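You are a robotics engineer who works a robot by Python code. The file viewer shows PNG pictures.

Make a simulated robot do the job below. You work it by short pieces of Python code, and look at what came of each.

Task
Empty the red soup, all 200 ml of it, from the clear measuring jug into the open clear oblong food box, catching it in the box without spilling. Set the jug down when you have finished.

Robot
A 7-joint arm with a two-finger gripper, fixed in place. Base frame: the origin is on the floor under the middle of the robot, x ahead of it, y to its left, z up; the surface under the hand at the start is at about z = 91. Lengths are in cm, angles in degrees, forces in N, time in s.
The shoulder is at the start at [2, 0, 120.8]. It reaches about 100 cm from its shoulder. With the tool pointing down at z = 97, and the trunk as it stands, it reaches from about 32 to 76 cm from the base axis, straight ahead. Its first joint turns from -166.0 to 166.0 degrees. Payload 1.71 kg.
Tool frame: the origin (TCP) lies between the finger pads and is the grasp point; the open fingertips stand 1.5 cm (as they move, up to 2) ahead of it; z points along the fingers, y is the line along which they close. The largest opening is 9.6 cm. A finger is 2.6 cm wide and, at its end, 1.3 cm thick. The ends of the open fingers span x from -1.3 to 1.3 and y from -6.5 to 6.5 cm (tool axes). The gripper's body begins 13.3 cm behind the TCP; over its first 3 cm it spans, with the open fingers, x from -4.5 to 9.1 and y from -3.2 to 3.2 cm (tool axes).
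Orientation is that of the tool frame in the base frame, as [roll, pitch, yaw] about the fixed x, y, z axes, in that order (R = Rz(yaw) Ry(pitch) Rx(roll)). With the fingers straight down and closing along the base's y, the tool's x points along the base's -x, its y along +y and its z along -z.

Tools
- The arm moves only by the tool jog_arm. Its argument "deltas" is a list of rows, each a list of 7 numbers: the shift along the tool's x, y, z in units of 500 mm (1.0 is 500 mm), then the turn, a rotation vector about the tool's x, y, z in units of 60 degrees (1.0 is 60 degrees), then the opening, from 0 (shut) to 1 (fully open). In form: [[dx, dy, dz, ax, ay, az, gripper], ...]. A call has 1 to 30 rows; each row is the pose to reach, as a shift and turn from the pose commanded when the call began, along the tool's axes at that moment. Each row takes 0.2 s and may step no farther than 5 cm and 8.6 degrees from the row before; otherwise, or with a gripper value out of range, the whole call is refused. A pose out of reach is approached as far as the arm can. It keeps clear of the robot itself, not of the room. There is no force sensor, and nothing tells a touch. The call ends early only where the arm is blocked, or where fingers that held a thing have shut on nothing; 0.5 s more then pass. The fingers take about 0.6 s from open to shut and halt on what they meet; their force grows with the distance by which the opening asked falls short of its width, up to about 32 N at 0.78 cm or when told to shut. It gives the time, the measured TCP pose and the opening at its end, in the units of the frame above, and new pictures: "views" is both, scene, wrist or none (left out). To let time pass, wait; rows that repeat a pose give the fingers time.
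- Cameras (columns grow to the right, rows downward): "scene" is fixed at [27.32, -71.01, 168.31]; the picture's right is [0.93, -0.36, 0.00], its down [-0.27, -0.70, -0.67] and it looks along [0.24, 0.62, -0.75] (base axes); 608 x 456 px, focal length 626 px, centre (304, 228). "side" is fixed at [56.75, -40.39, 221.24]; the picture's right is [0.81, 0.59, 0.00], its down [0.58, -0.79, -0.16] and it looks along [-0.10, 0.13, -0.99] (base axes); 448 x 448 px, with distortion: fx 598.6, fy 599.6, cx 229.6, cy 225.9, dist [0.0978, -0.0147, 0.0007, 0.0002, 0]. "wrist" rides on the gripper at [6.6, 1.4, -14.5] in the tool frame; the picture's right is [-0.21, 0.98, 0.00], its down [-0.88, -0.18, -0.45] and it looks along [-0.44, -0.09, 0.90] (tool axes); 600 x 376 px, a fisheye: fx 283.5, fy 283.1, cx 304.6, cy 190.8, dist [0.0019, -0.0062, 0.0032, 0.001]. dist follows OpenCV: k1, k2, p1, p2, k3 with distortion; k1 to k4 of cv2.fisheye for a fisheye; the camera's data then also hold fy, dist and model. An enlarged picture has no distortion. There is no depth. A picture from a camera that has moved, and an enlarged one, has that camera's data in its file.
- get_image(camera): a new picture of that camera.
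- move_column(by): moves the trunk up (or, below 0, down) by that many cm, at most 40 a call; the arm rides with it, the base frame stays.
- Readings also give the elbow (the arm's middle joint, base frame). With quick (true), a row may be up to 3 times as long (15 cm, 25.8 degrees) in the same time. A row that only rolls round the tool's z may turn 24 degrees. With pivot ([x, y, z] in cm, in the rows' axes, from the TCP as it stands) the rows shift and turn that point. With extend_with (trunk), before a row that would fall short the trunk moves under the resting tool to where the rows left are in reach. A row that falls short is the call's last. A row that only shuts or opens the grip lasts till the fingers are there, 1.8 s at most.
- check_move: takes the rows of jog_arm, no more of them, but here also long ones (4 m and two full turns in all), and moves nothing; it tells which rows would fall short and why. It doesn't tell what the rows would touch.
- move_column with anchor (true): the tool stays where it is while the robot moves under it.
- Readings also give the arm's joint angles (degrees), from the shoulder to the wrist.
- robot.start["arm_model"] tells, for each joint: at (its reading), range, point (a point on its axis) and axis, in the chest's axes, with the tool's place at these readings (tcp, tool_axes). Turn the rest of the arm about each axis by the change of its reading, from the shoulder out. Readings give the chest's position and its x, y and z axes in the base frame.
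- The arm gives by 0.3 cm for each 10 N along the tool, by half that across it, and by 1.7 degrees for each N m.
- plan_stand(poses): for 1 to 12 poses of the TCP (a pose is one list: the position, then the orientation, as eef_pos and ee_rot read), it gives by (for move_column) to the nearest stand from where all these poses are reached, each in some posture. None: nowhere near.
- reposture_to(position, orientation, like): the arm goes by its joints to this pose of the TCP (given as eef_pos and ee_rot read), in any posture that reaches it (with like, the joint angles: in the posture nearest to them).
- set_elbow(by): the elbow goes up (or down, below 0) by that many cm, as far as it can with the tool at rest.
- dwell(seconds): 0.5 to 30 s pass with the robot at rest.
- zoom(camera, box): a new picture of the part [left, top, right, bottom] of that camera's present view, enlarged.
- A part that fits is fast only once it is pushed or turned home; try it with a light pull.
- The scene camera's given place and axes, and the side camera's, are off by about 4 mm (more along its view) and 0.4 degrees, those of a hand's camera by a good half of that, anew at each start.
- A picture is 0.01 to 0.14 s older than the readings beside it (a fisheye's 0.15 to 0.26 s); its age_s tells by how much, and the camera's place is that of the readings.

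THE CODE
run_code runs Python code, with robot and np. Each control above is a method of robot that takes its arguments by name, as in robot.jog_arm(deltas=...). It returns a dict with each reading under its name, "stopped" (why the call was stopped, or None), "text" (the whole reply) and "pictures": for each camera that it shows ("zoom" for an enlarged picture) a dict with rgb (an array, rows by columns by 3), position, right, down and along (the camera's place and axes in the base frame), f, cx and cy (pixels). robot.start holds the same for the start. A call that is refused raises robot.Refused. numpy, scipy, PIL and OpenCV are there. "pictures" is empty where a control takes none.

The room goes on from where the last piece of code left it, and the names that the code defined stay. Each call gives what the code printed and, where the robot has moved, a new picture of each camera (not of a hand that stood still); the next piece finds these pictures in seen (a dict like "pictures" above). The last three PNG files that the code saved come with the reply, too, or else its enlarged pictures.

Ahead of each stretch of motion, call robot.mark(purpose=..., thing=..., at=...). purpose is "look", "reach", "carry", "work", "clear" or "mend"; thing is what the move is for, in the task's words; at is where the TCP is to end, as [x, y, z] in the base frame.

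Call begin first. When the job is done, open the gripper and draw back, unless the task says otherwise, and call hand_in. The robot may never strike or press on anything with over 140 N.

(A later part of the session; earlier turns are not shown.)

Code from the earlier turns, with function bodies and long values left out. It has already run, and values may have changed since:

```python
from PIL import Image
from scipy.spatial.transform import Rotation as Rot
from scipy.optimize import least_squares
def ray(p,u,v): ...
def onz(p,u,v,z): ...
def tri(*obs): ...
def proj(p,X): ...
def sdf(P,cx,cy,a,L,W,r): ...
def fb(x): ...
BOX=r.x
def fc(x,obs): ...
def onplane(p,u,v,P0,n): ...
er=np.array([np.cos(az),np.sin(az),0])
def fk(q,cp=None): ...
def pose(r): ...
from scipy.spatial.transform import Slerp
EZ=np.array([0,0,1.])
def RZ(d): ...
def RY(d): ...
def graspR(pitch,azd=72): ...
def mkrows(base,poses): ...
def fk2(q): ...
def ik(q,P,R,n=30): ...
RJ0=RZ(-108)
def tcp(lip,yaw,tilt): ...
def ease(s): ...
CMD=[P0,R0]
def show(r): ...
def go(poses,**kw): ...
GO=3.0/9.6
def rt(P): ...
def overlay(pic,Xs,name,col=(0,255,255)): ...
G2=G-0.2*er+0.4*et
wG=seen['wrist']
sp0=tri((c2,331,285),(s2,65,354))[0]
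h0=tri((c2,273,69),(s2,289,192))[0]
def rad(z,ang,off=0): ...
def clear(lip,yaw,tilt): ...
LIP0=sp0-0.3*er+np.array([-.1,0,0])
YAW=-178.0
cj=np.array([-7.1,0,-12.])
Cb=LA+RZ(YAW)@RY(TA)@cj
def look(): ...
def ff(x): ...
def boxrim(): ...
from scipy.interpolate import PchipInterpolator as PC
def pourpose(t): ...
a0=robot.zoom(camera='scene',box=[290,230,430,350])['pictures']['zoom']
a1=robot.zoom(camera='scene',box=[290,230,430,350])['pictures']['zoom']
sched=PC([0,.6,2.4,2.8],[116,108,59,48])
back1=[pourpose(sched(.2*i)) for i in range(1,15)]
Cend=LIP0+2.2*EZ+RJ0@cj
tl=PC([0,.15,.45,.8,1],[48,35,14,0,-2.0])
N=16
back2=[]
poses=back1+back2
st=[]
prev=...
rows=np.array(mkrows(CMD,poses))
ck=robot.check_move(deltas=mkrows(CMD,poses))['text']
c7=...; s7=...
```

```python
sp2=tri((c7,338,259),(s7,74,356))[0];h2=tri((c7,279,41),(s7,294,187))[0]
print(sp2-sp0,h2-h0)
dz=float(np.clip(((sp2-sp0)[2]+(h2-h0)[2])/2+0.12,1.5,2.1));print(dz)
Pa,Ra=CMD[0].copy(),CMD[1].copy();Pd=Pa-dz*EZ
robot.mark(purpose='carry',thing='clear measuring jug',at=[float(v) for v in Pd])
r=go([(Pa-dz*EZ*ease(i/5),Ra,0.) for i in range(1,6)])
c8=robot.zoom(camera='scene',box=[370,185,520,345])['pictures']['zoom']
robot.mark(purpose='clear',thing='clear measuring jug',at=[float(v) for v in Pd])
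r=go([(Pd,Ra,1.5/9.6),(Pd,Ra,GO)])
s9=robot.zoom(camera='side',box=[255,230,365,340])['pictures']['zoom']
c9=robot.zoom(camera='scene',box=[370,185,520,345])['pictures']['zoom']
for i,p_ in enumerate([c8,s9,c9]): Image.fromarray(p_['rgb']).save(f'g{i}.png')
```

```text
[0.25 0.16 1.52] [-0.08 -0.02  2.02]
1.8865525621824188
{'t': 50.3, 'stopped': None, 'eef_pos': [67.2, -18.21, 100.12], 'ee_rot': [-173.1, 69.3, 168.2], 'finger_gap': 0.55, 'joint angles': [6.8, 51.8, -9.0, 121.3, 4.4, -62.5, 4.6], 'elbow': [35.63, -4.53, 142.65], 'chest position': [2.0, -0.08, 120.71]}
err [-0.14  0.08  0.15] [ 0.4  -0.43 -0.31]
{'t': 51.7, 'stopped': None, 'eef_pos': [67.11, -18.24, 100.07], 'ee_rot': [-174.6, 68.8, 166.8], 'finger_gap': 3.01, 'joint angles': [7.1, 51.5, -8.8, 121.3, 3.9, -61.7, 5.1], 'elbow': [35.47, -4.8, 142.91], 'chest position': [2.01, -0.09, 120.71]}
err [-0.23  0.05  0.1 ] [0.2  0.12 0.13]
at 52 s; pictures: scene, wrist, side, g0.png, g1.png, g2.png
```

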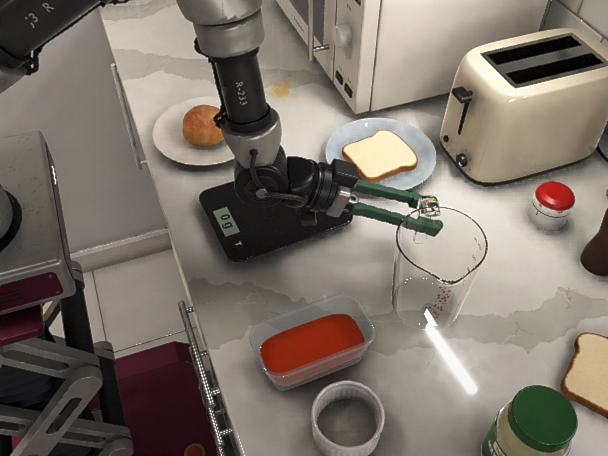

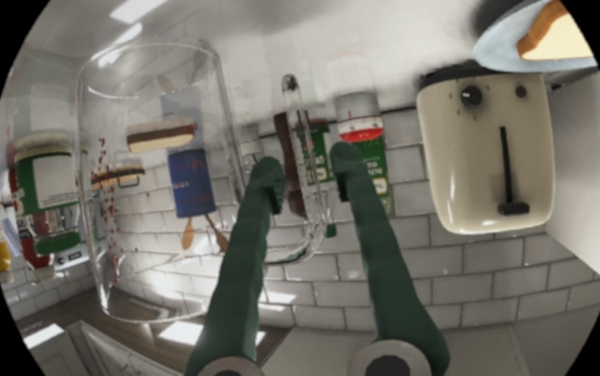

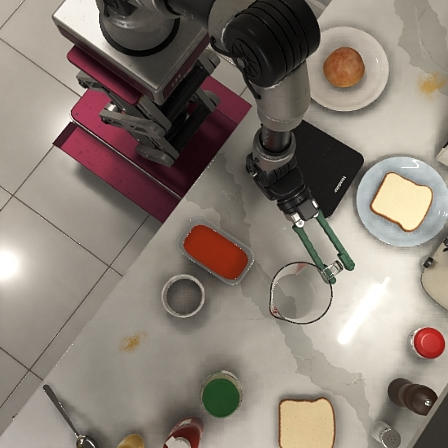

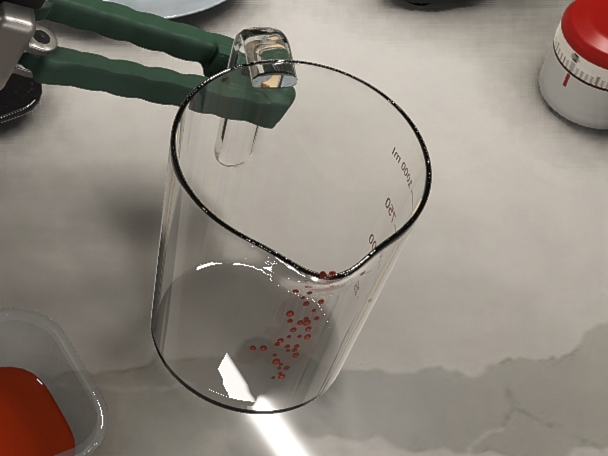

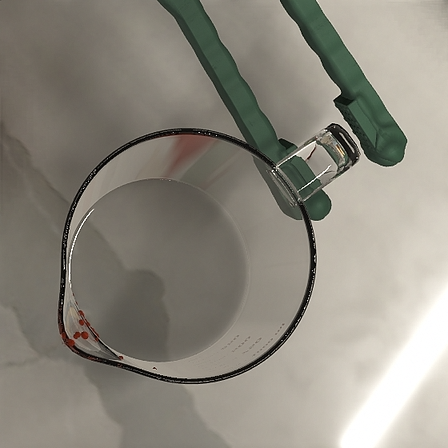

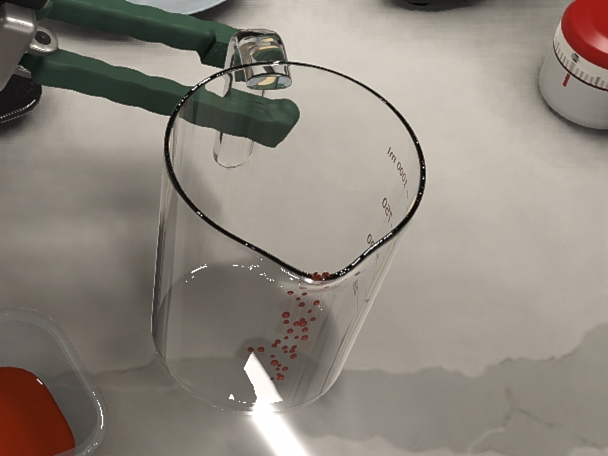

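```python
zt=Ra[:,2]
Wp=np.array([Pd,Pd-3*zt,Pd-6*zt,Pd-9*zt+2.5*EZ+0.5*er,Pd-11*zt+10*EZ+1.5*er])
dd=np.r_[0,np.cumsum(np.linalg.norm(np.diff(Wp,axis=0),axis=1))];cur=PC(dd/dd[-1],Wp)
sl=Slerp([0,1],Rot.from_matrix([Ra,graspR(32)]))
poses=[]
for i in range(1,13):
    s=ease(i/12)
    poses.append((cur(s),sl(np.clip((s-.3)/.7,0,1)).as_matrix(),GO+(1-GO)*float(np.clip((s-.55)/.4,0,1))))
ck=robot.check_move(deltas=mkrows(CMD,poses))['text'];print(ck)
if 'every row' in ck:
    robot.mark(purpose='clear',thing='clear measuring jug',at=[float(v) for v in Wp[-1]])
    r=go(poses)
sA=robot.zoom(camera='side',box=[165,200,265,300])['pictures']['zoom']
cA=robot.zoom(camera='scene',box=[235,280,390,400])['pictures']['zoom']
cB=robot.zoom(camera='scene',box=[225,185,515,405])['pictures']['zoom']
for i,p_ in enumerate([sA,cA,cB]): Image.fromarray(p_['rgb']).save(f'g{i}.png')
```

```text
every row is in reach
{'t': 54.5, 'stopped': None, 'eef_pos': [57.98, -13.4, 113.94], 'ee_rot': [-179.7, 58.0, 162.5], 'finger_gap': 9.6, 'joint angles': [3.0, 19.2, -9.6, 137.4, 5.7, -35.2, 1.1], 'elbow': [18.79, -1.49, 157.61], 'chest position': [2.0, -0.08, 120.71]}
err [-0.1   0.16  0.03] [-0.12 -0.   -0.26]
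at 55 s; pictures: scene, wrist, side, g0.png, g1.png, g2.png
```

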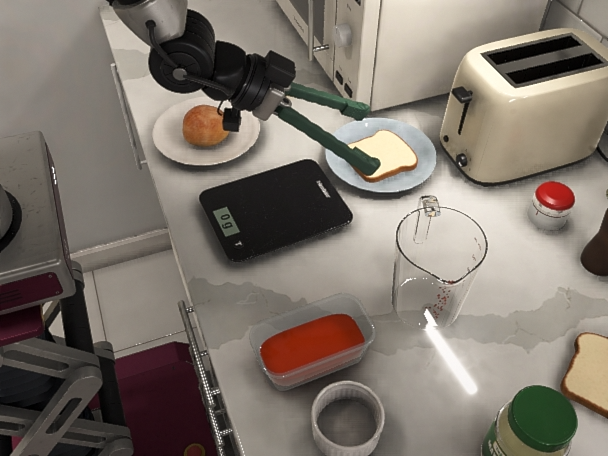

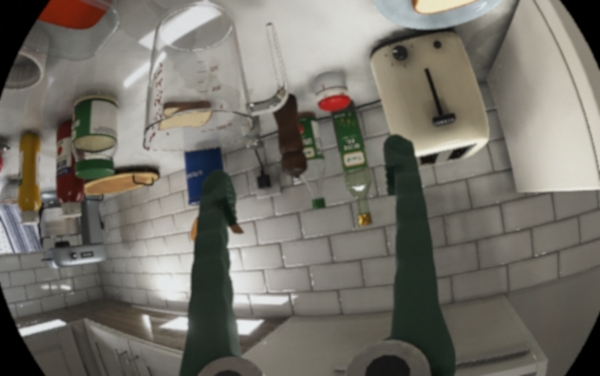

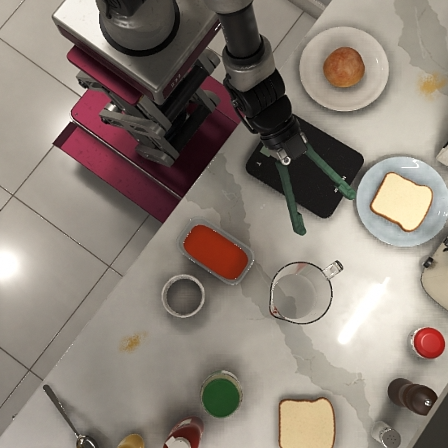

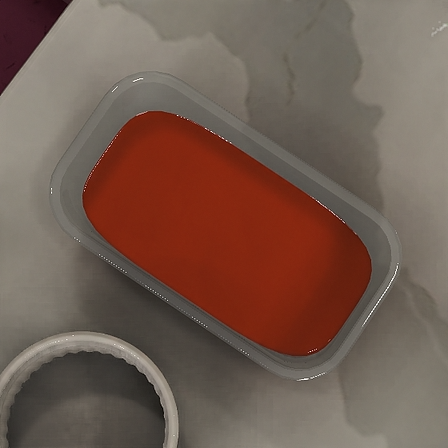

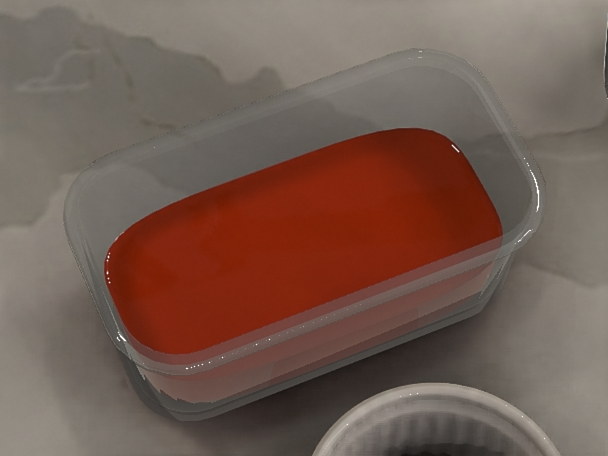

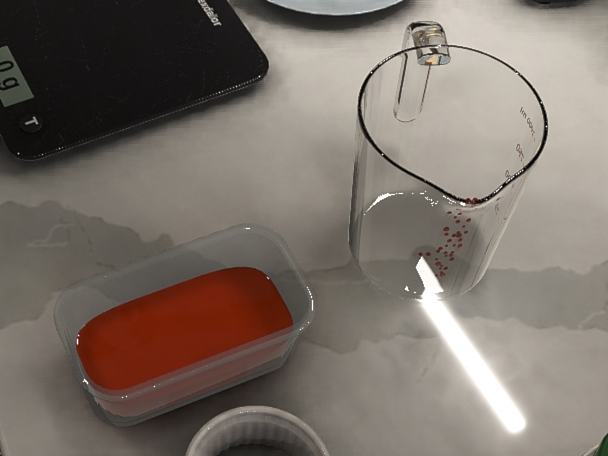

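```python
ob=[(sA,[(83,200),(90,172),(125,124),(155,111),(200,125),(280,172),(345,222),(372,265),(362,298),(335,338),(300,357),(260,346),(190,306),(115,252),(92,226)]),
(cA,[(105,265),(115,238),(160,210),(250,175),(340,143),(405,128),(445,137),(475,170),(500,218),(115,305),(135,335)])]
f2=least_squares(lambda x:[sdf(onz(p_,u,v,x[6]),*x[:6]) for p_,l in ob for u,v in l],[*BOX[:3],14,7.5,2.5,93.5])
L,W_,r_,z=f2.x[3:];A=L*W_-(4-np.pi)*r_**2
print(f2.x,'area',A,'approx ml for floor 91.0..91.3:',0.95*A*(z-91.0),0.95*A*(z-91.3))
```

```text
[ 44.94 -29.46   0.03  14.21   7.5    2.69  93.38] area 100.34906061899684 approx ml for floor 91.0..91.3: 226.47282522573065 197.87334294931682
at 55 s; pictures: none, as the robot has not moved
```

Request:
hand_in()

```text
Handed in.
```

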